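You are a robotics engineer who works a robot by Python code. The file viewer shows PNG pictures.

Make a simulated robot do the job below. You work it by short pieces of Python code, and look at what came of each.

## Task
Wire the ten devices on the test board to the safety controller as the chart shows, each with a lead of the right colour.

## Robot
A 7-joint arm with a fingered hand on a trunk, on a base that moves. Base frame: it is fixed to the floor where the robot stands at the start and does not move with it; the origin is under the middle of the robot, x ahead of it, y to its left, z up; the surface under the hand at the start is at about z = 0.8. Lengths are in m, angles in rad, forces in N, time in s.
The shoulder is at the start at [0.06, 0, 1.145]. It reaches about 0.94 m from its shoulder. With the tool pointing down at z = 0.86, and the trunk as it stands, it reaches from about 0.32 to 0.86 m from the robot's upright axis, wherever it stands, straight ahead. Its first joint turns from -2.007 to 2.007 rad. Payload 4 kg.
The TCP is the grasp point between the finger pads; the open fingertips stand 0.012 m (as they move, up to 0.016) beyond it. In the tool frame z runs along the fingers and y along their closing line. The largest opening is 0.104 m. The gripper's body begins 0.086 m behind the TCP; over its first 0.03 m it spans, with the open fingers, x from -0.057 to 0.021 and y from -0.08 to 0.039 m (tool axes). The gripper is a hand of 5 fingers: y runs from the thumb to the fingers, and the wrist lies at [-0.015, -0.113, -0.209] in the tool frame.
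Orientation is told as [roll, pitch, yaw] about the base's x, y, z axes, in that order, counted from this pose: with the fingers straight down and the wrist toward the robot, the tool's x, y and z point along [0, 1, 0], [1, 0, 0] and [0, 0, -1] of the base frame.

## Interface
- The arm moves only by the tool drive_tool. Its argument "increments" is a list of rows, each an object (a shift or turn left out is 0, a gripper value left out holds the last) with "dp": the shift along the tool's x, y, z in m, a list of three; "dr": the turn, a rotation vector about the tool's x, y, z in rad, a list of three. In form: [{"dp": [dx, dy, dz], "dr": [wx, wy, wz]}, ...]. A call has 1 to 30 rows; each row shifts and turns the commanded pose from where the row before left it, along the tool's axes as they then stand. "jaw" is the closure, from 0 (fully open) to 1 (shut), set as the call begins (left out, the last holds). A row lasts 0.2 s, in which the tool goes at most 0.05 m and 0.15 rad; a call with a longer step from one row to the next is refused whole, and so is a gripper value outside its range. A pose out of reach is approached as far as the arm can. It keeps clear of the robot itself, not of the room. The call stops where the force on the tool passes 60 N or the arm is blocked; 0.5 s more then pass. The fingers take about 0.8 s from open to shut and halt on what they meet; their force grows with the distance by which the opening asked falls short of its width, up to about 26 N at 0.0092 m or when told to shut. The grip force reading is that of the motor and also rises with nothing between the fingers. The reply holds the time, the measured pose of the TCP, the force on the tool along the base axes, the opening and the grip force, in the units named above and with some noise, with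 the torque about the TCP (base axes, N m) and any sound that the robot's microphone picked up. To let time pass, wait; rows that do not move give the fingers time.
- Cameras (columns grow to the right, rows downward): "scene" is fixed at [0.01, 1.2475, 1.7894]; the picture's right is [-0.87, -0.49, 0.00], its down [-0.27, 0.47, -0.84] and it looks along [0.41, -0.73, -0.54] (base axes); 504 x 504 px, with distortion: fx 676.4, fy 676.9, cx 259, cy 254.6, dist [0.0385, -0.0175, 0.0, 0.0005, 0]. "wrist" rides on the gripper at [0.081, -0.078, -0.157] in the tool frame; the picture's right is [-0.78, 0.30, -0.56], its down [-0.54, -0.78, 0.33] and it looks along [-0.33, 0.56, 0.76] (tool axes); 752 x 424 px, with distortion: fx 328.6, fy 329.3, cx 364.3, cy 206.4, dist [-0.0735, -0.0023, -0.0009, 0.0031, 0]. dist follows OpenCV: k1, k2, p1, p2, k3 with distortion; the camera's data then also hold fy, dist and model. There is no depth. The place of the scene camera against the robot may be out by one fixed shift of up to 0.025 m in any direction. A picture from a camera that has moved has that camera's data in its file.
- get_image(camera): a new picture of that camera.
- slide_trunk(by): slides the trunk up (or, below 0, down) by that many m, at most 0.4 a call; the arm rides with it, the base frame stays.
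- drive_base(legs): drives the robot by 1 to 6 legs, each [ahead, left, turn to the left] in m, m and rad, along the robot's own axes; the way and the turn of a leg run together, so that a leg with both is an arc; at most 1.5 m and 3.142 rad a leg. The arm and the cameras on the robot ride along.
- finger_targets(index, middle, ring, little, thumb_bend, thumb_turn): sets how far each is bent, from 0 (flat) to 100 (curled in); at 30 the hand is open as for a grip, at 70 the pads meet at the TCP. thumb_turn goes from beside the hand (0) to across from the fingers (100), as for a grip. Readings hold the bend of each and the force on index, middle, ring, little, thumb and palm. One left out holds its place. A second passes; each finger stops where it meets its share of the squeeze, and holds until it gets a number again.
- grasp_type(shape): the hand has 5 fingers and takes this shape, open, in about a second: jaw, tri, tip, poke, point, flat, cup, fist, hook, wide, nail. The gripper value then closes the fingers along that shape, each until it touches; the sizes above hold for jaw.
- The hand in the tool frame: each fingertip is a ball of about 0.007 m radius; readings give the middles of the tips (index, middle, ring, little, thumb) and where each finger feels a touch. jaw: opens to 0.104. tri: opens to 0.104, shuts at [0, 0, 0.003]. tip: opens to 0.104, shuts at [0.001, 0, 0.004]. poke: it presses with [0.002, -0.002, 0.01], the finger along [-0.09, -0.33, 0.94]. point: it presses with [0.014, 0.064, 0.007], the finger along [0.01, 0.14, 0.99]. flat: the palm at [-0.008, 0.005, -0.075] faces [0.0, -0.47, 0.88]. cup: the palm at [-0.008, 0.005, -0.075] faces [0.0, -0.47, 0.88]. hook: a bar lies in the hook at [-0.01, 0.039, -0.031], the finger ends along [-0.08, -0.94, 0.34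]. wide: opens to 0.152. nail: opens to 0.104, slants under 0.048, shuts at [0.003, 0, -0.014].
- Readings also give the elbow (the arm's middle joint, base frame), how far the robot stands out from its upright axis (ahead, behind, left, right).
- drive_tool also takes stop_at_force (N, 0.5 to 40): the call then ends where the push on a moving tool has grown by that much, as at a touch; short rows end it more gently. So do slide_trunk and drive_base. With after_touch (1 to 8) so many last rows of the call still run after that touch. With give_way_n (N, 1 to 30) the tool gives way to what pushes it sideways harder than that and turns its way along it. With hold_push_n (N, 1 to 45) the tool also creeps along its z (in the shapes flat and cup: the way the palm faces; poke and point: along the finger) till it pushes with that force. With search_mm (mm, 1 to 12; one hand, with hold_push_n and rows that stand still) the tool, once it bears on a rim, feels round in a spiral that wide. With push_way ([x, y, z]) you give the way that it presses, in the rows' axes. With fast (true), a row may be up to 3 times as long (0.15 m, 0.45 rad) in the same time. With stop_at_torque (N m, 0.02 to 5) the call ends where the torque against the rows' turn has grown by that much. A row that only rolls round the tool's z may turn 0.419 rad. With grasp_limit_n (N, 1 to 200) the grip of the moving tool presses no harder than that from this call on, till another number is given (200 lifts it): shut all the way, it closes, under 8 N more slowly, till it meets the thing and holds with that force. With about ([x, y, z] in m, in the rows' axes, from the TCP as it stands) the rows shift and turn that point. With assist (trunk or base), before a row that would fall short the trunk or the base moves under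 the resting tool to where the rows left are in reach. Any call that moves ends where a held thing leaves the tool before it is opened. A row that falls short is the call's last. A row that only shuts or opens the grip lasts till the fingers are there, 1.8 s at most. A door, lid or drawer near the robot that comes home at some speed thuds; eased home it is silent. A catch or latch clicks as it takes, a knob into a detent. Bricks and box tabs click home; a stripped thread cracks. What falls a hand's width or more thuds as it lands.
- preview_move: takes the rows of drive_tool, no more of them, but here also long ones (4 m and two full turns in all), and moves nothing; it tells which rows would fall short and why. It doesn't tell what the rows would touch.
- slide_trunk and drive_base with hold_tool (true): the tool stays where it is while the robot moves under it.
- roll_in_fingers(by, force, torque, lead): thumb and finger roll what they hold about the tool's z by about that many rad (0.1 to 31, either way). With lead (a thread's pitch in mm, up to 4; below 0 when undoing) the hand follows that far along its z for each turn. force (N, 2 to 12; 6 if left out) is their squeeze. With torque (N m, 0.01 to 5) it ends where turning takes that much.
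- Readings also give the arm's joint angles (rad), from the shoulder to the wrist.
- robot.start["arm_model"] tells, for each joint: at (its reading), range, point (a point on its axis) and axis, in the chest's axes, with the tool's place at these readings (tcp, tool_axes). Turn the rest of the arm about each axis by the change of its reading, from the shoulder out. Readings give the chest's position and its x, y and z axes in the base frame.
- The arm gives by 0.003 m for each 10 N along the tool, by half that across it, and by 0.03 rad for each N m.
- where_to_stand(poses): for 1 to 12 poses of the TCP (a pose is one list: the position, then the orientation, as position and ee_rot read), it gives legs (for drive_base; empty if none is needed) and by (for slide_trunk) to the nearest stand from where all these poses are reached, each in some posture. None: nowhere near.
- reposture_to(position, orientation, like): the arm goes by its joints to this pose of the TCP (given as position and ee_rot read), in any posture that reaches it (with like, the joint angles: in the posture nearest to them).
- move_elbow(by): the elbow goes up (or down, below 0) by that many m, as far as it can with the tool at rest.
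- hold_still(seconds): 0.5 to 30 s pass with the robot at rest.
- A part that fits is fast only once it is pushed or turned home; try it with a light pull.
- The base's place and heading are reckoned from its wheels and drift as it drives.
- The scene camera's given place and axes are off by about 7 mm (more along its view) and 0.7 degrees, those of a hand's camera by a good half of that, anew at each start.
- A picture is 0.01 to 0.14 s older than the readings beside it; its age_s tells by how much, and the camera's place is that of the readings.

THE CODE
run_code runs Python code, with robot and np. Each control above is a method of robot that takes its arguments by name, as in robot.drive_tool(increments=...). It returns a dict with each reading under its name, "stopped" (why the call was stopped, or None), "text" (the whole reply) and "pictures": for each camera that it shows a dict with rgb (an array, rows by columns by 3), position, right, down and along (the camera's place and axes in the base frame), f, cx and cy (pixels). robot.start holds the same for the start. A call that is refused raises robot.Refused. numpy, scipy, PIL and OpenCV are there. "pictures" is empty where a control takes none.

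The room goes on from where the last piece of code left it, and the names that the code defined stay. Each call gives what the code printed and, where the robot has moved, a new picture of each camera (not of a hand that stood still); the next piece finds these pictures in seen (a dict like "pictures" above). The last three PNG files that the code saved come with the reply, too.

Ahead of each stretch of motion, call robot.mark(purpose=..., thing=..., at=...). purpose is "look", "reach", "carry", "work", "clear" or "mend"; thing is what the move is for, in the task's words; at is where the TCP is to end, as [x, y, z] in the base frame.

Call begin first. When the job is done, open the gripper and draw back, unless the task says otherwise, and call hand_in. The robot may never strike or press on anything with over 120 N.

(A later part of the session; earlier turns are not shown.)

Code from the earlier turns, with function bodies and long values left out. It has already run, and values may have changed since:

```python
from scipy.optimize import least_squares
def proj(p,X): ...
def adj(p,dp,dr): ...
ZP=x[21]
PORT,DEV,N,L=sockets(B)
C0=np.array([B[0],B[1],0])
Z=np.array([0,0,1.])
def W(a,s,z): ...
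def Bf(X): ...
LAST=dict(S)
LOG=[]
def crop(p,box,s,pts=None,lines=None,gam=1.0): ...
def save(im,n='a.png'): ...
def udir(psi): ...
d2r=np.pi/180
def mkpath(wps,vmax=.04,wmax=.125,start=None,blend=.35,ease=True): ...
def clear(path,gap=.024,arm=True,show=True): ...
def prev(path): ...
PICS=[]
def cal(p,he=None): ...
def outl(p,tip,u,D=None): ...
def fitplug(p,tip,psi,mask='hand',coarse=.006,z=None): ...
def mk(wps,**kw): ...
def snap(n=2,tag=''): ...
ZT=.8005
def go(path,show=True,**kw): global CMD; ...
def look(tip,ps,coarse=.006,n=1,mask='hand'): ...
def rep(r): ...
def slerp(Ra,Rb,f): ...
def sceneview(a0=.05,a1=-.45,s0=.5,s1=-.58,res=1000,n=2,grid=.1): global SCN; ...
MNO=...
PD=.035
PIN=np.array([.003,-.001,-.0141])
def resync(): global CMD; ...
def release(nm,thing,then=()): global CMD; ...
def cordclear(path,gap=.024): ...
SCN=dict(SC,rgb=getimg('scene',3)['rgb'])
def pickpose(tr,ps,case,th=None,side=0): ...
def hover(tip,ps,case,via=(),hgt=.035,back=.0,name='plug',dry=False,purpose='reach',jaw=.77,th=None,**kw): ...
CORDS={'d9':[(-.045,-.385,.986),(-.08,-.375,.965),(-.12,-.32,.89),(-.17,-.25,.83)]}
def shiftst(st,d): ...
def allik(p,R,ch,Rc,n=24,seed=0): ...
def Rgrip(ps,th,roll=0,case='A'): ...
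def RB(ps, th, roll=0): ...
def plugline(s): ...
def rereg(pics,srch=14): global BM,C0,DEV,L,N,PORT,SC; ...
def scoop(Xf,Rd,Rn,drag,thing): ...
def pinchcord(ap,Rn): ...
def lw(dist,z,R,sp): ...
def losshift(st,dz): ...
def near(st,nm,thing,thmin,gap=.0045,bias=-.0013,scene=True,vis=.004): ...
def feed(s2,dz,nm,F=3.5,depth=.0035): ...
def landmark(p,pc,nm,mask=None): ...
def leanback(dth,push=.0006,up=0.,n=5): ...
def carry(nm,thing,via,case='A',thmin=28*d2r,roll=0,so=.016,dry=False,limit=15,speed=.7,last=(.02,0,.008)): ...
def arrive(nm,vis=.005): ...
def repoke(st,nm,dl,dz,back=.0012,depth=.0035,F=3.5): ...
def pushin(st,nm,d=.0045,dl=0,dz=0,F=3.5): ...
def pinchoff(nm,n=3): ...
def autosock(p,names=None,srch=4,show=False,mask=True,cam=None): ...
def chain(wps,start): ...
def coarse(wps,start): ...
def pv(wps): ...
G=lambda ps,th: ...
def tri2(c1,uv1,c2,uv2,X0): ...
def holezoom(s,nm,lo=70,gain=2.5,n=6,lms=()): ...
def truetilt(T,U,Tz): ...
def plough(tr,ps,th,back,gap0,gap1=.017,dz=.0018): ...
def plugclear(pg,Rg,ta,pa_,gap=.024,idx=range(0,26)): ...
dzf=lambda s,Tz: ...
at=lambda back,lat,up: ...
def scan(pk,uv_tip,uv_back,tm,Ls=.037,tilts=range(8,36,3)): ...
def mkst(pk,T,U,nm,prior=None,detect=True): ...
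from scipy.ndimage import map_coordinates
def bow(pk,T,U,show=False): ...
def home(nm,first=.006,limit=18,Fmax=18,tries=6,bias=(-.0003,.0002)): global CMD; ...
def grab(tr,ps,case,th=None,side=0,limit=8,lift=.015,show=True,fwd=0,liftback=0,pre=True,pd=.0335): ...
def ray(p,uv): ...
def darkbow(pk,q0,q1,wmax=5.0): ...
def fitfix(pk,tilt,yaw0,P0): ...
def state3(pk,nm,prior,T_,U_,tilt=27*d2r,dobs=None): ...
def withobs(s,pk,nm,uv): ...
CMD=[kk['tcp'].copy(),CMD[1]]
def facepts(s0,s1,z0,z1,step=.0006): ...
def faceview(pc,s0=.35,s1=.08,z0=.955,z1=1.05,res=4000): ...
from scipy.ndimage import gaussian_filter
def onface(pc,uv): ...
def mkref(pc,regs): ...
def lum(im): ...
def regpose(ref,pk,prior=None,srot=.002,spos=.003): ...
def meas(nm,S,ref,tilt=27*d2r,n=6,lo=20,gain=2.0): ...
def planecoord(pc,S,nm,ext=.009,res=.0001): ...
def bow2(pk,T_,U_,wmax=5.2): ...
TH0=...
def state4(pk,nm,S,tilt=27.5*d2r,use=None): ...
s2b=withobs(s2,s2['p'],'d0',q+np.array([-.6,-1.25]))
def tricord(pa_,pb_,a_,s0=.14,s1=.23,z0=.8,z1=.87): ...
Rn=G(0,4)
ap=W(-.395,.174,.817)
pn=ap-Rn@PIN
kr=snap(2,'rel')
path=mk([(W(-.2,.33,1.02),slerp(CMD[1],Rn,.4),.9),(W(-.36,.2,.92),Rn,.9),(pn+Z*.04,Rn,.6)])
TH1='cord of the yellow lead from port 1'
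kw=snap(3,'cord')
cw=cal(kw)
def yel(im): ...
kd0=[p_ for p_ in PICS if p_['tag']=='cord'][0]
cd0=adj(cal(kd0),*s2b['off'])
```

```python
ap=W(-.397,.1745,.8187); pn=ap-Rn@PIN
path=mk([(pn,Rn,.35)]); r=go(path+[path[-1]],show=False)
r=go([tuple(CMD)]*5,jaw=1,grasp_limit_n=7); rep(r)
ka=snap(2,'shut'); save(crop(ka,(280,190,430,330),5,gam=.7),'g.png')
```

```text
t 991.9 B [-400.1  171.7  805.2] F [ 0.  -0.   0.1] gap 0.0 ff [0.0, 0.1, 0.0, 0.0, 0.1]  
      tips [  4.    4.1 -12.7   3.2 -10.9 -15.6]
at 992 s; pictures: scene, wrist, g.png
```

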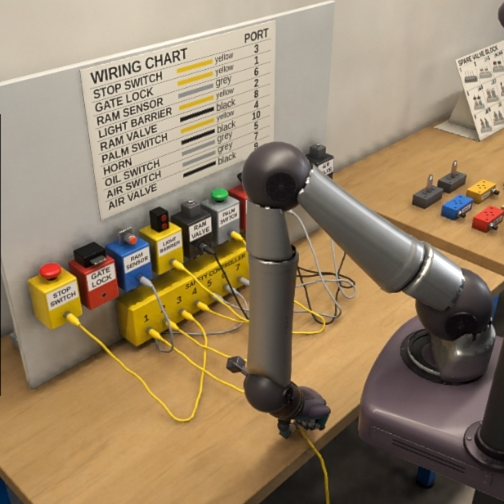

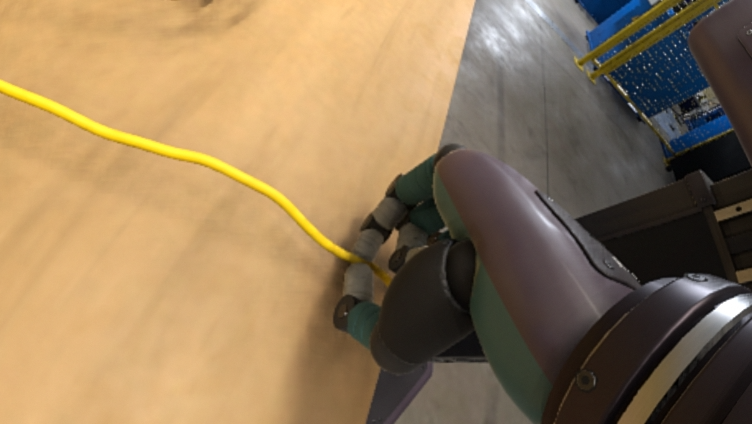

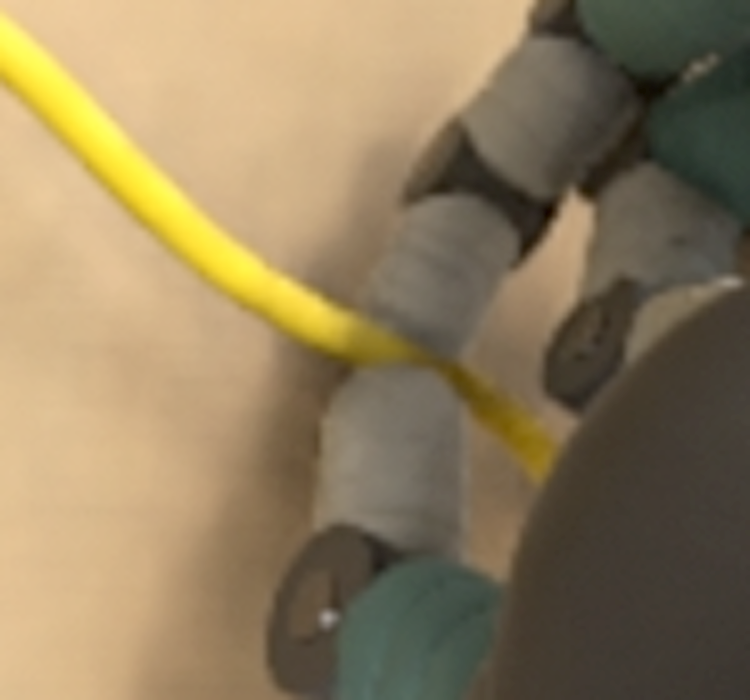

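```python
last=-10
for l_ in LOG:
    if l_['finger_gap']<.005 and l_['t']>last+.5:
        last=l_['t']; print(l_['t'],(Bf(np.array(l_['position']))*1000).round(0),l_['finger_gap'],l_['grip_force'],l_.get('finger forces'),l_['fingertips'][0],l_['fingertips'][4])
print(LAST['text'])
old=[p_ for p_ in PICS if p_['tag']=='shut'][-4:]
save(np.concatenate([crop(p_,(320,220,410,300),4,gam=.7) for p_ in old],1),'g.png')
```

```text
20.6 [ -36. -160.  850.] 0.0 1.5 [0.0, 0.0, 0.0, 0.0, 0.1, 0.0] [0.0009, 0.0088, 0.0047] [-0.0002, -0.0068, 0.003]
73.4 [-132. -218.  946.] 0.0 0.2 [0.1, 0.1, 0.0, 0.0, 0.0, 0.0] [0.0016, 0.0042, 0.0043] [0.0, -0.0098, 0.0024]
82.7 [ -64. -199.  826.] 0.0043 26.2 [25.0, 0.1, 0.1, 0.1, 25.2, 0.0] [0.0022, 0.0092, 0.0049] [-0.0032, -0.0134, 0.0024]
85.5 [ -68. -350.  882.] 0.0033 6.3 [7.5, 0.1, 0.0, 0.0, 7.7, 0.0] [0.0035, 0.0066, 0.0046] [-0.0041, -0.0154, 0.0033]
88.0 [ -66. -273.  816.] 0.0017 13.1 [10.3, 0.0, 0.0, 0.1, 11.7, 0.0] [0.0058, 0.006, 0.0043] [-0.0059, -0.0152, 0.0035]
247.6 [-99. 100. 833.] 0.0 6.0 [0.1, 0.0, 0.1, 0.0, 0.0, 0.0] [0.0033, 0.004, -0.0144] [0.0034, -0.009, -0.0156]
254.7 [-191.  169.  925.] 0.0 6.2 [0.0, 0.0, 0.1, 0.0, 0.0, 0.0] [0.0033, 0.004, -0.0144] [0.0032, -0.0093, -0.0139]
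259.9 [-157.  -69. 1137.] 0.0 6.2 [0.1, 0.0, 0.1, 0.0, 0.0, 0.1] [0.0047, 0.0001, -0.0151] [0.0028, -0.0083, -0.0164]
275.0 [-314. -315. 1076.] 0.0 6.1 [0.0, 0.1, 0.0, 0.0, 0.0, 0.0] [0.005, 0.0007, -0.0137] [0.0019, -0.0065, -0.0143]
282.6 [-359. -559.  842.] 0.0 5.7 [0.1, 0.0, 0.0, 0.0, 0.0, 0.0] [0.005, 0.0007, -0.0137] [0.0019, -0.0065, -0.0143]
304.5 [-69.  89. 795.] 0.0014 5.2 [3.1, 0.0, 0.1, 0.0, 0.1, 0.1] [0.0043, 0.0054, -0.0151] [0.0023, -0.0104, -0.0159]
305.7 [-70.  88. 816.] 0.0 2.8 [0.0, 0.0, 0.0, 0.0, 0.0, 0.1] [0.0038, 0.0035, -0.0145] [0.0013, -0.0098, -0.0163]
308.6 [-78. 188. 964.] 0.0 4.8 [0.0, 0.1, 0.0, 0.1, 0.0, 0.0] [0.0052, 0.0045, -0.0121] [0.0027, -0.0097, -0.0149]
311.8 [ -83.  259. 1098.] 0.0 11.6 [0.0, 0.0, 0.0, 0.0, 0.1, 0.0] [0.0041, 0.0038, -0.0129] [0.0018, -0.0099, -0.015]
315.5 [ -92.  250. 1233.] 0.0 12.0 [0.0, 0.0, 0.0, 0.1, 0.0, 0.1] [0.0054, 0.004, -0.0132] [0.0029, -0.0094, -0.0145]
320.9 [-107.  101. 1330.] 0.0 12.2 [0.1, 0.0, 0.0, 0.1, 0.0, 0.0] [0.0054, 0.004, -0.0132] [0.0029, -0.0094, -0.0145]
339.0 [-329.  459. 1122.] 0.0 5.5 [0.1, 0.1, 0.0, 0.0, 0.0, 0.0] [0.0054, 0.004, -0.0132] [0.0029, -0.0094, -0.0145]
344.8 [-348.  135.  825.] 0.0 5.5 [0.0, 0.0, 0.1, 0.0, 0.0, 0.0] [0.0054, 0.004, -0.0132] [0.0029, -0.0094, -0.0145]
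356.7 [ -84. -119.  797.] 0.0003 5.6 [3.2, 0.0, 0.0, 0.0, 0.1, 0.0] [0.005, 0.0048, -0.0132] [0.0024, -0.0084, -0.014]
358.1 [ -85. -112.  823.] 0.0003 5.3 [0.0, 0.0, 0.0, 0.1, 0.0, 0.0] [0.0038, 0.0051, -0.0131] [0.0024, -0.0084, -0.014]
363.7 [-139.  138. 1118.] 0.0003 5.5 [0.0, 0.0, 0.0, 0.1, 0.1, 0.0] [0.0038, 0.0051, -0.0131] [0.0024, -0.0084, -0.014]
369.5 [-136.  138. 1224.] 0.0003 5.2 [0.0, 0.1, 0.0, 0.0, 0.1, 0.0] [0.0038, 0.0051, -0.0131] [0.0024, -0.0084, -0.014]
379.5 [-201.  452. 1127.] 0.0003 5.3 [0.0, 0.1, 0.1, 0.0, 0.0, 0.0] [0.0038, 0.0051, -0.0131] [0.0024, -0.0084, -0.014]
385.3 [-61.  97. 821.] 0.0003 5.1 [0.1, 0.1, 0.0, 0.0, 0.0, 0.0] [0.0038, 0.0051, -0.0131] [0.0024, -0.0084, -0.014]
391.9 [-126.  414. 1192.] 0.0003 5.7 [0.1, 0.0, 0.1, 0.0, 0.1, 0.1] [0.0038, 0.0051, -0.0131] [0.0024, -0.0084, -0.014]
394.9 [ -83.  468. 1187.] 0.0003 5.1 [0.1, 0.0, 0.0, 0.0, 0.0, 0.0] [0.0038, 0.0051, -0.0131] [0.0024, -0.0084, -0.014]
405.2 [-49. 117. 835.] 0.0003 5.3 [0.0, 0.0, 0.1, 0.1, 0.1, 0.0] [0.0038, 0.0051, -0.0131] [0.0024, -0.0084, -0.014]
406.0 [-51. 113. 817.] 0.0003 5.4 [0.1, 0.0, 0.1, 0.1, 0.1, 0.1] [0.0038, 0.0051, -0.0131] [0.0024, -0.0084, -0.014]
414.4 [-112.  311. 1057.] 0.0003 5.3 [0.0, 0.0, 0.0, 0.1, 0.0, 0.1] [0.0038, 0.0051, -0.0131] [0.0024, -0.0084, -0.014]
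417.9 [-56. 129. 817.] 0.0003 5.3 [0.0, 0.0, 0.0, 0.0, 0.0, 0.0] [0.0038, 0.0051, -0.0131] [0.0024, -0.0084, -0.014]
639.8 [-230.    2.  793.] 0.0 4.6 [0.0, 0.0, 0.1, 0.0, 1.8, 0.0] [0.0057, 0.0043, -0.0129] [0.0044, -0.0101, -0.0148]
641.3 [-237.   19.  816.] 0.0 3.9 [0.1, 0.1, 0.0, 0.1, 0.0, 0.0] [0.0057, 0.0043, -0.0129] [0.0029, -0.0102, -0.0152]
646.3 [-315.  271.  835.] 0.0 4.9 [0.0, 0.0, 0.1, 0.1, 0.1, 0.0] [0.0057, 0.0043, -0.0129] [0.0029, -0.0102, -0.0152]
649.0 [-335.  412.  849.] 0.0 4.0 [0.0, 0.1, 0.0, 0.0, 0.0, 0.1] [0.0057, 0.0043, -0.0129] [0.0029, -0.0102, -0.0152]
652.9 [-285.  260. 1107.] 0.0 4.2 [0.0, 0.0, 0.0, 0.0, 0.0, 0.0] [0.0057, 0.0043, -0.0129] [0.002, -0.011, -0.0152]
664.2 [-155.  516. 1159.] 0.0 4.4 [0.0, 0.0, 0.1, 0.0, 0.0, 0.0] [0.0057, 0.0043, -0.0129] [0.002, -0.011, -0.0152]
674.1 [-383.  255.  818.] 0.0 4.3 [0.0, 0.0, 0.0, 0.1, 0.0, 0.1] [0.0057, 0.0043, -0.0129] [0.002, -0.011, -0.0152]
675.4 [-381.  253.  802.] 0.0 4.3 [0.0, 0.0, 0.1, 0.0, 0.1, 0.2] [0.0057, 0.0043, -0.0129] [0.002, -0.011, -0.0152]
991.9 [-400.  172.  805.] 0.0 6.7 [0.0, 0.1, 0.0, 0.0, 0.1, 0.0] [0.004, 0.0041, -0.0127] [0.0032, -0.0109, -0.0156]
t: 991.9
position: [0.386, 0.4357, 0.8052]
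ee_rot: [0.071, 0.001, -1.822]
ft_force: [0.5, -0.4, -0.4]
mean force: [0.0, -0.01, 0.11]
moment: [0.0, 0.0, 0.02]
finger_gap: 0.0
grip_force: 6.7
shape: nail
bend: [76.0, 98.0, 100.0, 100.0, 50.0, 100.0]
finger forces: [0.0, 0.1, 0.0, 0.0, 0.1, 0.0]
fingertips: [[0.004, 0.0041, -0.0127], [-0.0076, -0.0042, -0.0549], [-0.025, -0.007, -0.0622], [-0.036, -0.0072, -0.0678], [0.0032, -0.0109, -0.0156]]
joint angles: [-0.468, 0.923, 0.222, 2.189, 2.227, -0.806, 0.244]
elbow: [0.409, 0.4903, 1.3577]
joints allow a turn about the tool's z of: [3.665, -0.698]
trunk travel left (down, up): [-0.728, 0.262]
robot x, y, heading: [0.0967, 0.3687, -0.01]
stands out: [0.39, 0.276, 0.276, 0.276]
chest position: [0.0973, 0.3688, 1.148]
chest axes: [[1.0, -0.0051, -0.0012], [0.0051, 1.0, -0.0013], [0.0012, 0.0013, 1.0]]
at 992 s; pictures: g.png
```

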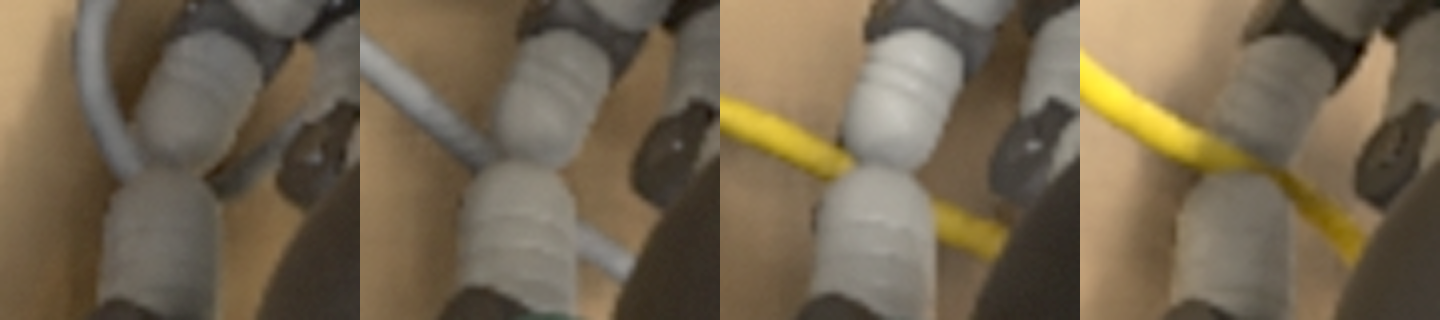

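```python
def cw_(a,s,z,ps,sp=.5,ln=4):
    R_=G(ps,ln); return (W(a,s,z)-R_@PIN,R_,sp)
A_=W(-.045,.206,.845)
wp=[cw_(-.39,.18,.87,0,.35),cw_(-.36,.21,.96,-8,.5),cw_(-.30,.27,1.04,-20,.5)]
print([round(np.linalg.norm(w[0]+w[1]@PIN-A_),3) for w in wp], np.linalg.norm(ap-A_))
path=mk(wp); clear(path); prev(path)
robot.mark(purpose='mend',thing='hanging end of the yellow lead from port 1, back onto the table',at=[float(v) for v in wp[-1][0]])
r=go(path); rep(r)
```

```text
[np.float64(0.347), np.float64(0.335), np.float64(0.327)] 0.35438388789559844
rows 17 near(d,row,sphere/52): {'table': (0.01, 0, 7)} ik 0.0 q [-0.3   0.58  0.36  1.67  2.72 -1.56 -0.13]
preview: every row is in reach
fingertips at the last pose, as now bent (base frame): [[0.505, 0.499, 1.04], [0.497, 0.514, 1.081], [0.484, 0.527, 1.087], [0.475, 0.533, 1.092], [0.512, 0.512, 1.042]]
t 995.9 B [-303.4  269.  1027.4] F [0.5 0.1 0. ] gap 0.0 ff [0.1, 0.0, 0.0, 0.0, 0.0]  
      tips [  4.    4.1 -12.7   3.2 -10.9 -15.6]
at 996 s; pictures: scene, wrist
```

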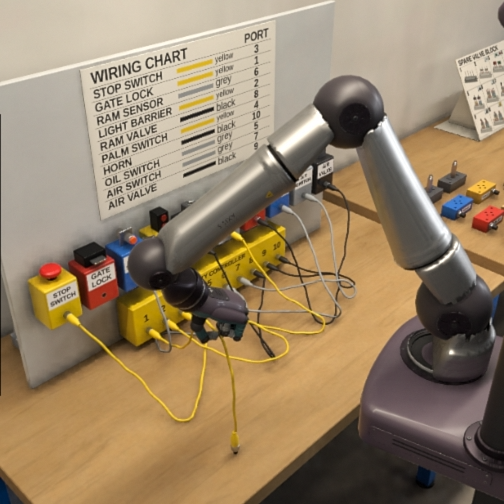

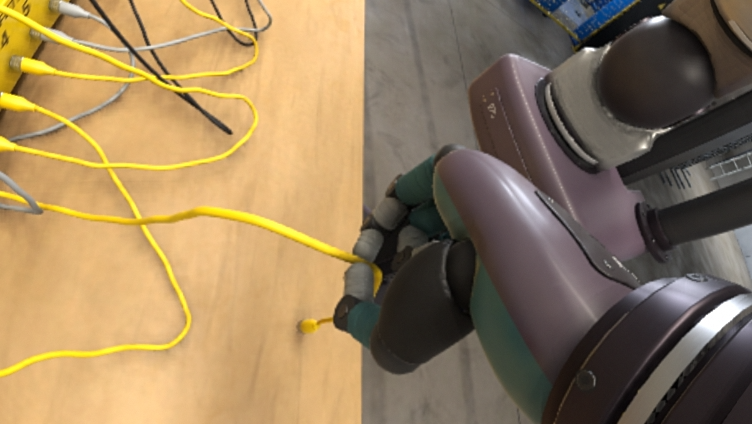

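```python
sceneview(n=3); kw=snap(3,'hang'); cw=cal(kw)
def tri2(pa_,qa,pb_,qb):
    o=least_squares(lambda X:np.r_[proj(pa_,X)[0]-qa,proj(pb_,X)[0]-qb],W(-.3,.28,.83),x_scale=.01); return o.x,o.fun
save(np.concatenate([crop(SCN,(206,410,266,470),8),crop(cw,(275,297,335,357),8)],1),'g.png')
for qa,qb in [((236,449),(301,327)),((235,440),(308,326))]:
    X,e=tri2(SCN,np.array(qa,float),cw,np.array(qb,float)); print(Bf(X),e.round(1))
```

```text
[-0.3518  0.2841  0.8097] [-0.9  0.3  0.3 -0.5]
[-0.3512  0.2848  0.8335] [-0.6  0.2  0.2 -0.3]
at 999 s; pictures: g.png
```

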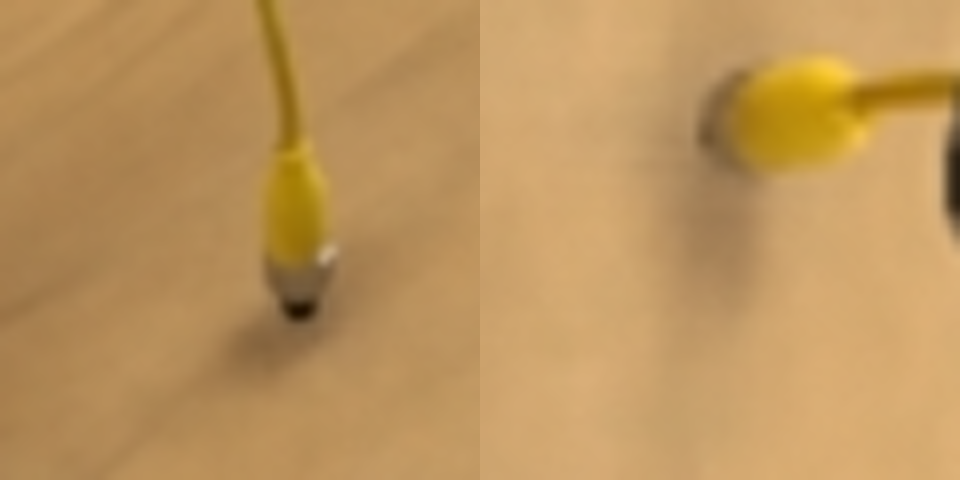

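```python
wp=[cw_(-.285,.295,1.06,-20,.45),cw_(-.15,.42,1.06,-20,.5),cw_(-.152,.419,1.052,-20,.12),cw_(-.168,.411,1.034,-20,.25),cw_(-.21,.39,1.01,-16,.4),cw_(-.265,.357,.935,-6,.5),cw_(-.315,.325,.835,5,.5)]
print([round(np.linalg.norm(w[0]+w[1]@PIN-A_),3) for w in wp])
path=mk(wp); clear(path); cordclear(path); print(len(path)); prev(path[:1]+path[2::2][:29]+[path[-1]])
robot.mark(purpose='mend',thing='free plug of the yellow lead from port 1, laid on the table',at=[float(v) for v in wp[-1][0]])
r=go(path); rep(r)
save(sceneview(a0=.05,a1=-.5,s0=.65,s1=0,res=1400,n=3,grid=.05),'t.png')
```

```text
[np.float64(0.334), np.float64(0.321), np.float64(0.316), np.float64(0.305), np.float64(0.297), np.float64(0.282), np.float64(0.295)]
rows 32 near(d,row,sphere/52): {'table': (0.027, 32, 7)} ik 0.0487 q [-0.44  1.05  0.41  1.65  2.3  -1.22 -0.03]
   cords {}
33
preview: every row is in reach
fingertips at the last pose, as now bent (base frame): [[0.506, 0.557, 0.835], [0.492, 0.565, 0.88], [0.476, 0.57, 0.885], [0.464, 0.573, 0.889], [0.508, 0.571, 0.837]]
t 1006.3 B [-317.1  323.6  822.7] F [-0.2 -0.8  0.6] gap 0.0 ff [0.0, 0.0, 0.1, 0.0, 0.0]  
      tips [  4.    4.1 -12.7   3.2 -10.9 -15.6]
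at 1006 s; pictures: scene, wrist, t.png
```

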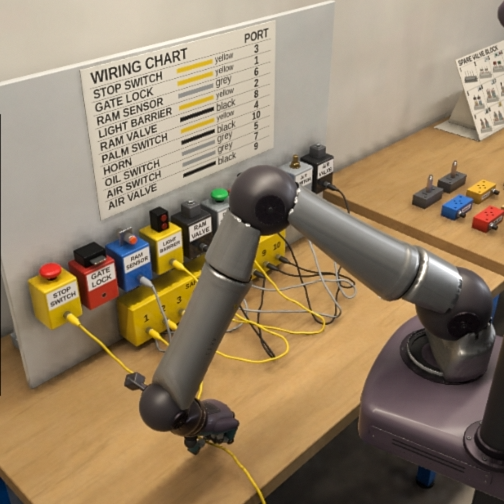

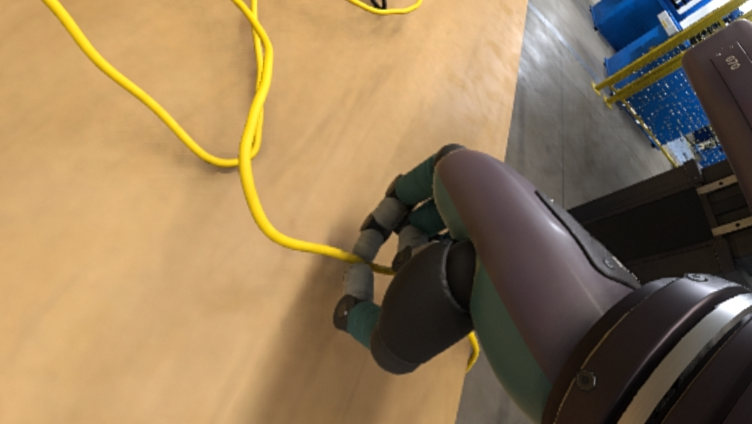

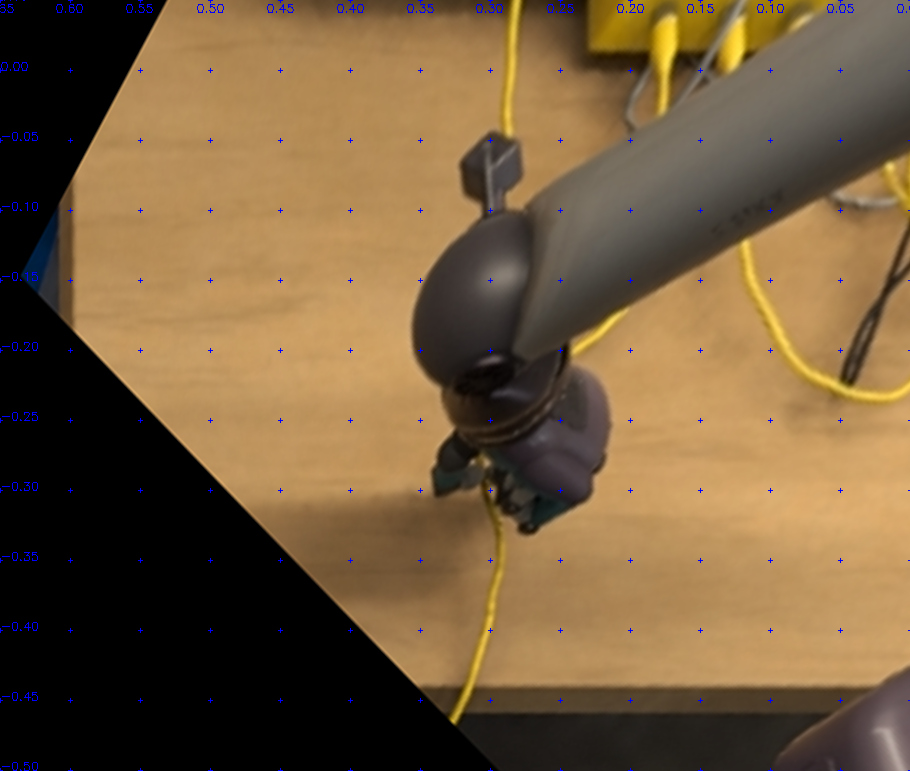

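```python
wp=[cw_(-.31,.33,.90,-5,.4),cw_(-.27,.36,1.0,-35,.6),cw_(-.222,.39,1.058,-75,.6),cw_(-.222,.39,1.058,-100,.5)]
wp2=[cw_(-.224,.386,1.035,-104,.2),cw_(-.24,.355,1.005,-106,.35),cw_(-.285,.28,.925,-108,.5),cw_(-.33,.20,.832,-108,.5)]
print([round(np.linalg.norm(w[0]+w[1]@PIN-A_),3) for w in wp+wp2])
path=mk(wp); print(len(path)); clear(path); cordclear(path)
pv(wp+wp2)
p2=mkpath(wp2,start=path[-1]); clear(path+p2); cordclear(p2)
print(LAST['joint angles'], robot.start['arm_model'] if False else '')
```

```text
[np.float64(0.298), np.float64(0.314), np.float64(0.332), np.float64(0.332), np.float64(0.317), np.float64(0.293), np.float64(0.264), np.float64(0.285)]
31
rows 30 near(d,row,sphere/52): {'table': (0.027, 0, 7)} ik 0.0009 q [ 0.05  1.12  1.01  0.97  2.83 -1.74  1.19]
   cords {}
preview: every row is in reach
fingertips at the last pose, as now bent (base frame): [[0.456, 0.446, 0.832], [0.469, 0.455, 0.877], [0.48, 0.469, 0.882], [0.487, 0.479, 0.886], [0.469, 0.439, 0.834]]
rows 52 near(d,row,sphere/52): {'table': (0.024, 52, 7)} ik 0.0009 q [ 0.46  1.15  0.73  1.8   2.76 -0.98  1.  ]
   cords {'p1': (-0.001, 21, 3)}
[-0.55, 1.012, 0.26, 1.66, 2.426, -1.15, -0.108]
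at 1009 s; pictures: scene, wrist
```

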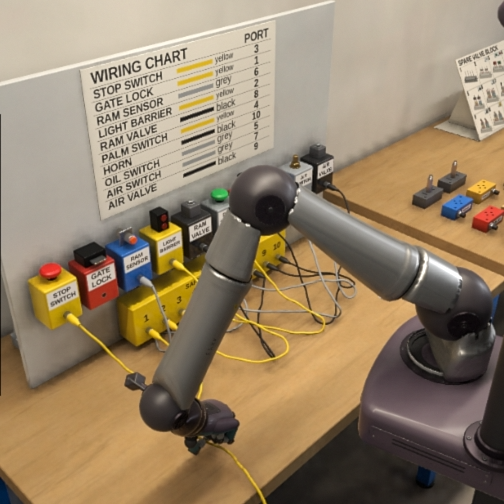

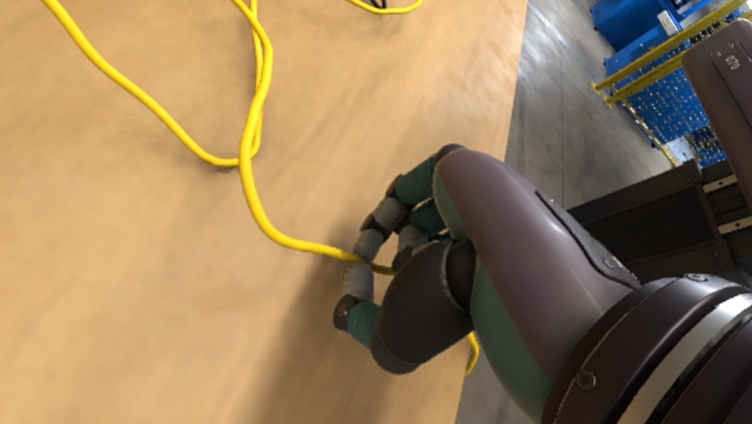

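```python
wp=[cw_(-.31,.33,.90,-10,.4),cw_(-.27,.36,1.0,-50,.7),cw_(-.222,.39,1.056,-100,.7)]
path=mk(wp); print(len(path))
robot.mark(purpose='mend',thing='hanging end of the yellow lead from port 1, back onto the table',at=[float(v) for v in wp[-1][0]])
r=go(path); rep(r)
sceneview(n=2); kw=snap(2,'hang'); cw=cal(kw)
```

```text
27
t 1015.0 B [-223.   390.2 1044.4] F [ 0.8 -0.1  0.2] gap 0.0 ff [0.0, 0.0, 0.0, 0.0, 0.0]  
   off by [-0.4 -1.9  2.7] mm 0.01 rad q [0.106, 1.213, 1.248, 0.979, 2.642, -1.787, 1.295]
      tips [  4.    4.1 -12.7   3.2 -10.9 -15.6]
at 1015 s; pictures: scene, wrist
```

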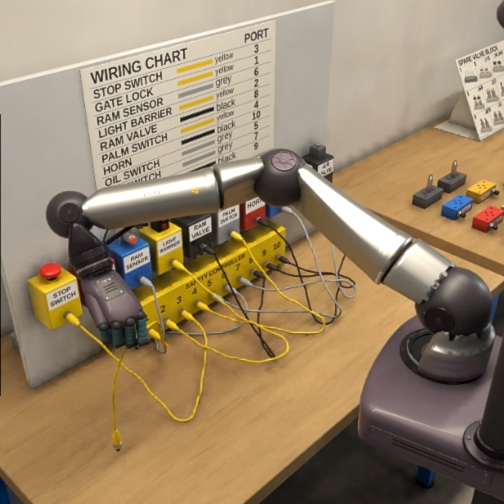

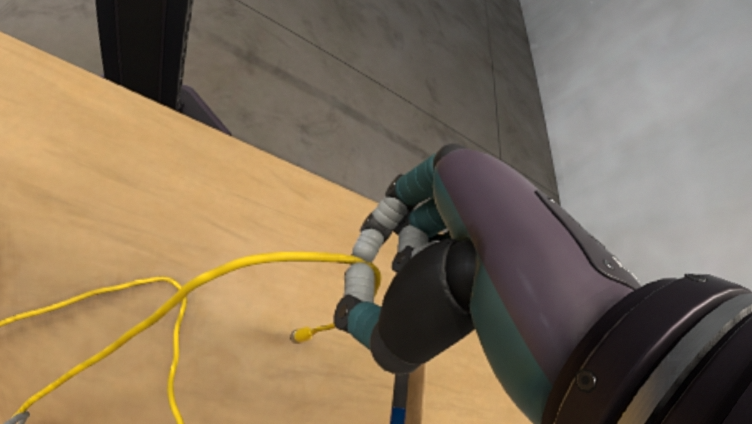

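```python
sceneview(n=3); kw=snap(3,'hang'); cw=cal(kw); print(LAST['t'])
save(np.concatenate([crop(SCN,(87,410,147,470),8),crop(cw,(275,305,335,365),8)],1),'g.png')
```

```text
1015.0
at 1018 s; pictures: g.png
```

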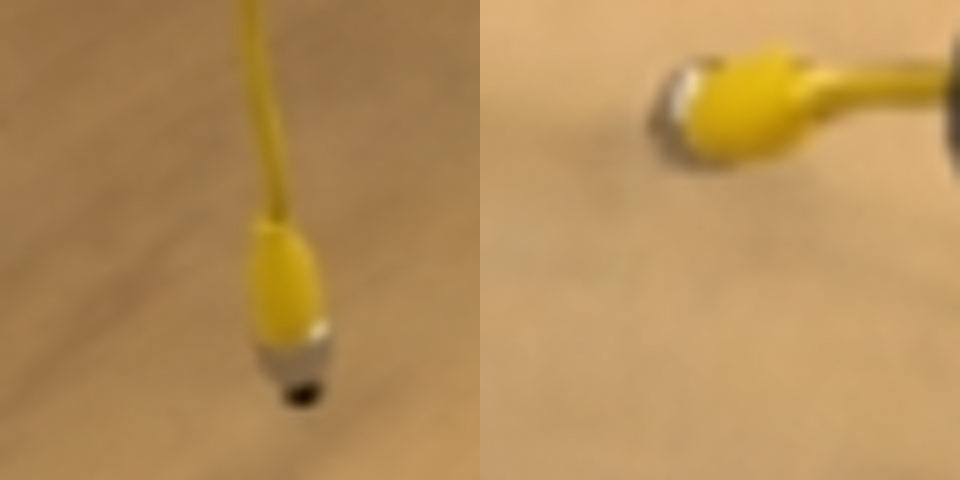

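```python
X,e=tri2(SCN,np.array([123.3,454.5]),cw,np.array([300.,319.])); print(Bf(X),e.round(1))
X2,e=tri2(SCN,np.array([120.5,438.5]),cw,np.array([316.,317.])); print(Bf(X2),e.round(1))
ztip=X[2]-.0165; zc=1.058-(ztip-ZT); print('tip z',ztip,'touch at pinch z',zc)
```

```text
[-0.2258  0.4393  0.8233] [-0.4 -0.  -0.2 -0.2]
[-0.2251  0.4417  0.8656] [-1.4 -0.1 -0.5 -0.7]
tip z 0.8067500185057176 touch at pinch z 1.0517499814942823
at 1018 s; pictures: none, as the robot has not moved
```

```python
wp2=[cw_(-.228,.385,1.045,-102,.2),cw_(-.257,.348,1.025,-105,.35),cw_(-.292,.295,.978,-108,.5),cw_(-.317,.245,.91,-108,.5),cw_(-.336,.203,.828,-108,.5)]
path=mk(wp2); print(len(path)); prev(path[:31])
robot.mark(purpose='mend',thing='free plug of the yellow lead from port 1, laid on the table',at=[float(v) for v in wp2[-1][0]])
r=go(path); rep(r)
save(sceneview(a0=.05,a1=-.5,s0=.65,s1=0,res=1400,n=3,grid=.05),'t.png')
```

```text
22
preview: every row is in reach
fingertips at the last pose, as now bent (base frame): [[0.451, 0.45, 0.828], [0.464, 0.46, 0.873], [0.475, 0.473, 0.878], [0.483, 0.483, 0.882], [0.464, 0.443, 0.83]]
t 1026.5 B [-336.7  202.5  814.8] F [ 0.2  0.7 -0.2] gap 0.0 ff [0.0, 0.1, 0.1, 0.1, 0.1]  
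   off by [-0.4 -2.7  1.1] mm 0.007 rad q [0.681, 1.421, 1.054, 1.813, 2.323, -1.162, 1.328]
      tips [  4.    4.1 -12.7   3.2 -10.9 -15.6]
at 1026 s; pictures: scene, wrist, t.png
```

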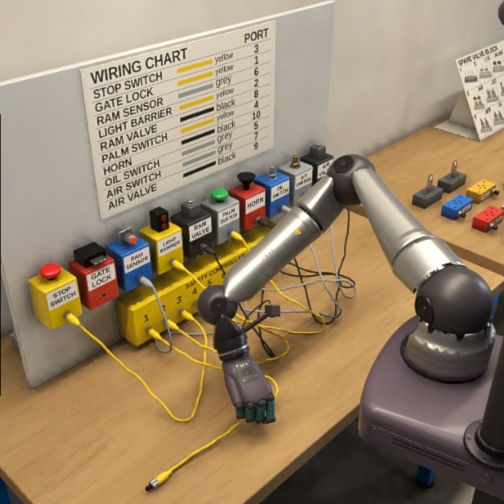

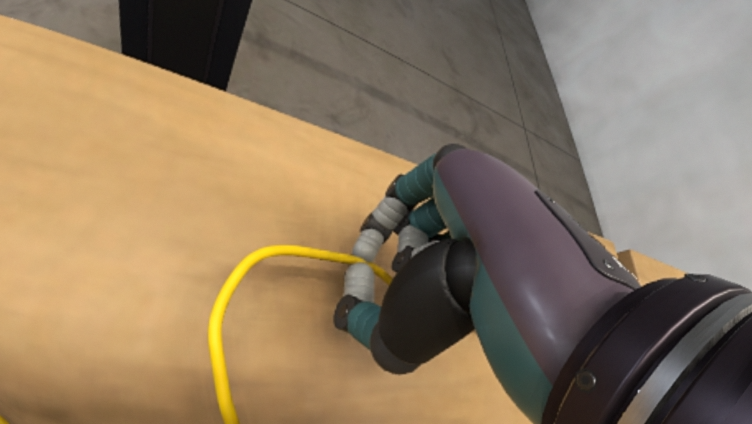

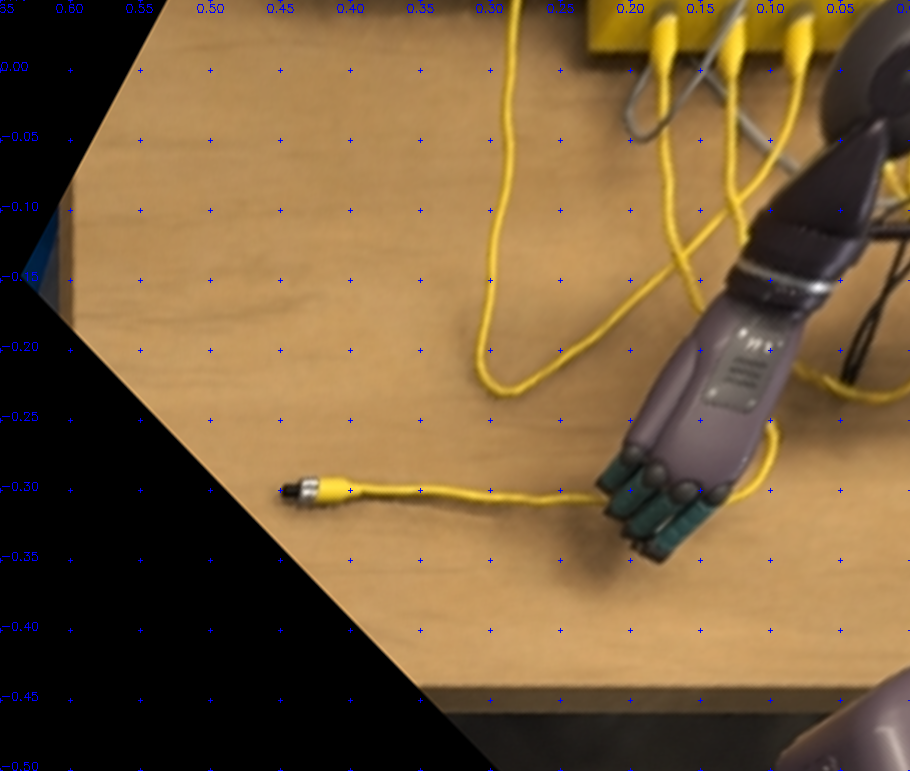

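```python
tipg,psg,rms=fitplug(SCN,W(-.30,.447,ZP),90*d2r,mask=None,coarse=.006); print(Bf(tipg),psg/d2r,rms)
for dps,da in [(0,0),(12,-.03),(25,-.06)]:
    pg,Rg=pickpose(tipg+N*da,psg+dps*d2r,'A',26*d2r); print('psi',psg/d2r+dps,Bf(pg))
    pv([(CMD[0]+Z*.05,CMD[1]),(W(-.31,.28,.90),G(-45,10)),(W(-.30,.35,.90),G(20,18)),(pg+Z*.03,Rg),(pg,Rg)])
```

```text
[-0.3034  0.4496  0.8076] 91.91652704992944 6.341084252167202
psi 91.91652704992944 [-0.3013  0.4181  0.7936]
preview: every row is in reach
fingertips at the last pose, as now bent (base frame): [[0.547, 0.645, 0.808], [0.534, 0.616, 0.844], [0.528, 0.599, 0.842], [0.524, 0.587, 0.841], [0.532, 0.647, 0.81]]
psi 103.91652704992944 [-0.3248  0.4192  0.7936]
preview: every row is in reach
fingertips at the last pose, as now bent (base frame): [[0.525, 0.653, 0.808], [0.518, 0.622, 0.844], [0.516, 0.604, 0.842], [0.515, 0.591, 0.841], [0.51, 0.651, 0.81]]
psi 116.91652704992944 [-0.3482  0.4219  0.7936]
preview: every row is in reach
fingertips at the last pose, as now bent (base frame): [[0.503, 0.663, 0.808], [0.504, 0.631, 0.844], [0.506, 0.613, 0.842], [0.508, 0.6, 0.841], [0.489, 0.658, 0.81]]
at 1027 s; pictures: scene, wrist
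```

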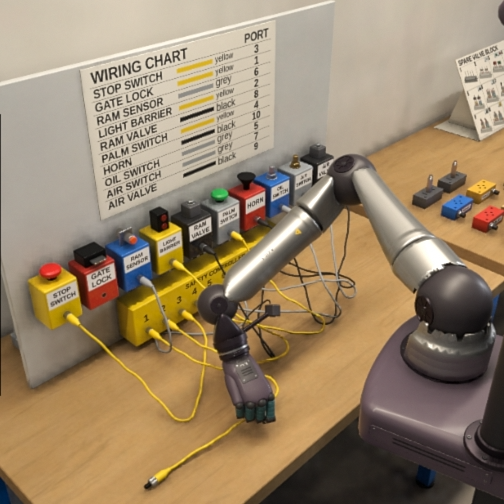

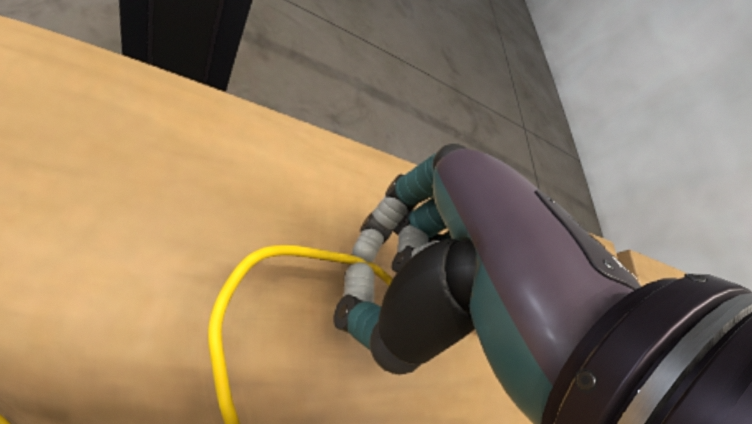

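```python
path=mk([cw_(-.332,.203,.8115,-108,.25)]); r=go(path,show=False)
robot.mark(purpose='clear',thing=TH1,at=[float(v) for v in W(-.32,.24,.88)])
c_=CMD[0].copy(); path=[tuple(CMD)]*4; path+=mkpath([(c_+Z*.03,CMD[1],.4),(W(-.32,.235,.875),G(-80,8),.8)],start=path[-1])[1:]
r=go(path,jaw=.75); resync()
save(sceneview(a0=.05,a1=-.5,s0=.65,s1=0,res=1400,n=3,grid=.05),'t.png')
```

```text
t 1032.4 B [-318.5  233.9  876.5] F [0.3 0.6 0.1] gap 0.0257 ff [0.0, 0.1, 0.0, 0.1, 0.1]
at 1032 s; pictures: scene, wrist, t.png
```

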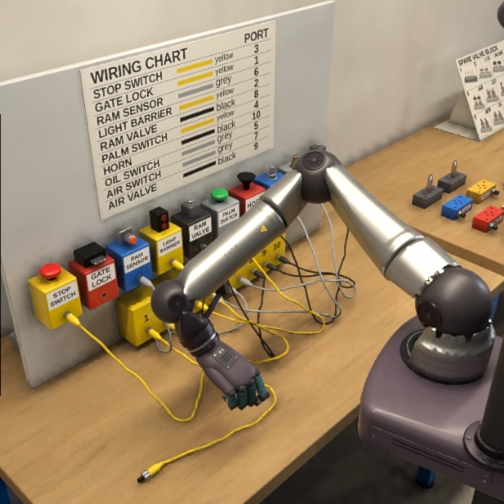

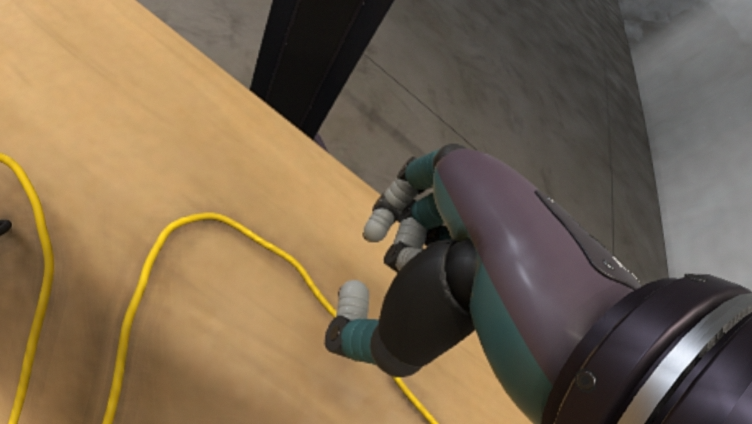

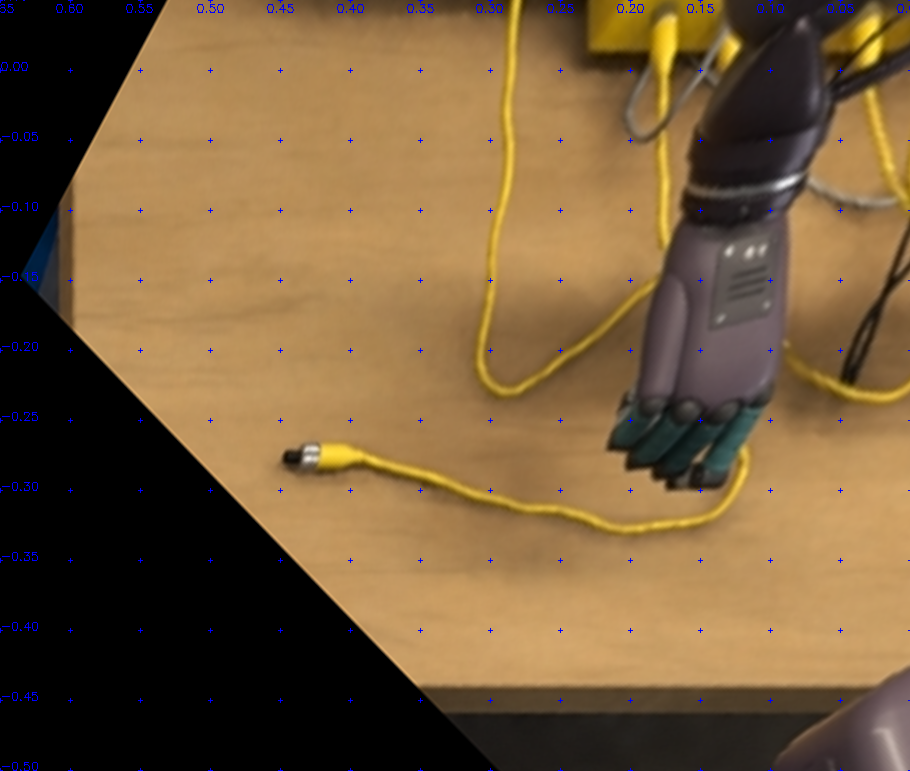

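```python
tipg,psg,rms=fitplug(SCN,W(-.277,.448,ZP),92*d2r,mask=None,coarse=.006); print(Bf(tipg),psg/d2r,rms)
CORDS.pop('p1',None)
pg,Rg=pickpose(tipg,psg,'A',26*d2r)
via=[(W(-.315,.29,.885),G(-25,13),1.),(W(-.30,.36,.87),G(40,20),1.)]
path=hover(tipg,psg,'A',via=via,th=26*d2r,jaw=.77,hgt=.03,dry=True)
hover(tipg,psg,'A',via=via,th=26*d2r,jaw=.77,hgt=.03,name='free plug of the yellow lead from port 1')
p,pc,tip,ps,tr=look(tipg,psg,coarse=.003,mask=MNO)
save(crop(pc,(265,180,425,330),5,None,outl(pc,tip,udir(ps)),.7),'g.png')
```

```text
[-0.2795  0.4486  0.8076] 91.45153956464384 6.635329419549373
rows 28 near(d,row,sphere/52): {'table': (0.029, 28, 7)} ik 0.0 q [-0.46  0.96  0.19  2.04  0.48 -0.68  0.38]
   cords {}
preview: every row is in reach
fingertips at the last pose, as now bent (base frame): [[0.584, 0.634, 0.837], [0.555, 0.616, 0.862], [0.548, 0.599, 0.862], [0.544, 0.586, 0.863], [0.544, 0.643, 0.838]]
rows 28 near(d,row,sphere/52): {'table': (0.029, 28, 7)} ik 0.0 q [-0.46  0.96  0.19  2.04  0.48 -0.68  0.38]
   cords {}
t 1038.7 B [-279.2  418.1  823.7] F [ 0.3 -0.7  0.5] gap 0.0249 ff [0.0, 0.0, 0.0, 0.1, 0.0]  
plug [-0.2812  0.45    0.8076] 90.0 9.4
at 1039 s; pictures: scene, wrist, g.png
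```

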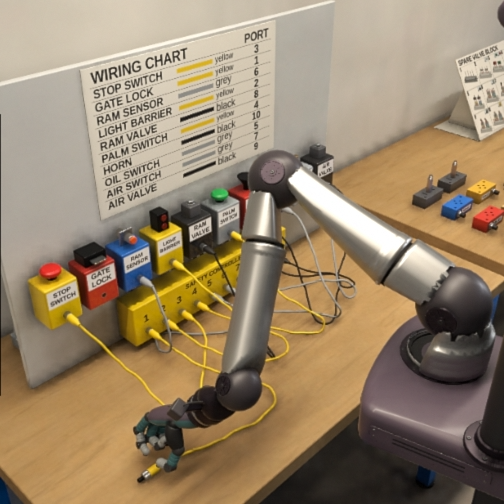

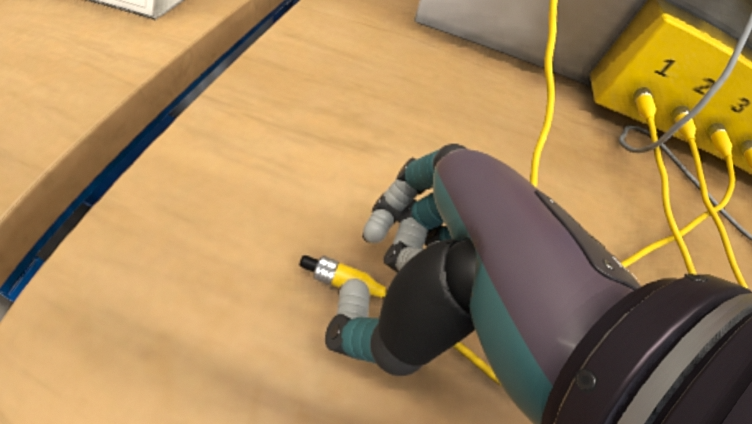

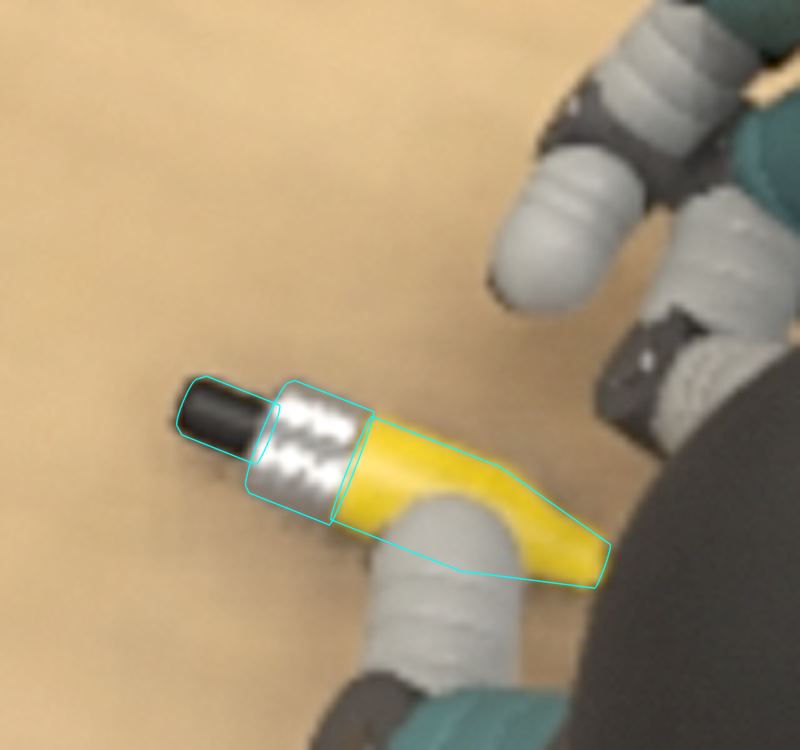

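```python
print(Bf(tr))
T1,U1=grab(tr,ps,'A',th=26*d2r); print(T1,U1)
if T1 is not None:
    kl=PICS[-1]; Tn,Un,rms=fitfix(kl,27*d2r,np.arcsin(U1[1]),T1-U1*PD); print(Tn,Un,bow(kl,Tn,Un),bow2(kl,Tn,Un))
    via1=[(-.275,.40,.88,.15),(-.21,.345,.98,.65),(-.115,.30,1.02,1.)]
    TH1='yellow lead of port 1 to GATE LOCK'
    path=carry('d1',TH1,via1,thmin=26*d2r,roll=0,last=(.02,0,.01),dry=True)
```

```text
[-0.2812  0.45    0.8076]
t 1040.9 B [-279.6  420.1  795.6] F [1.2 0.2 0.4] gap 0.0249 ff [0.0, 0.0, 0.0, 0.1, 0.0]  
   before [-0.6 -0.2  2.7] ball heights [809.9 810.3] err [1.  0.8 2.3]
TOO HIGH, not closed
None None
at 1041 s; pictures: scene, wrist, g.png
```

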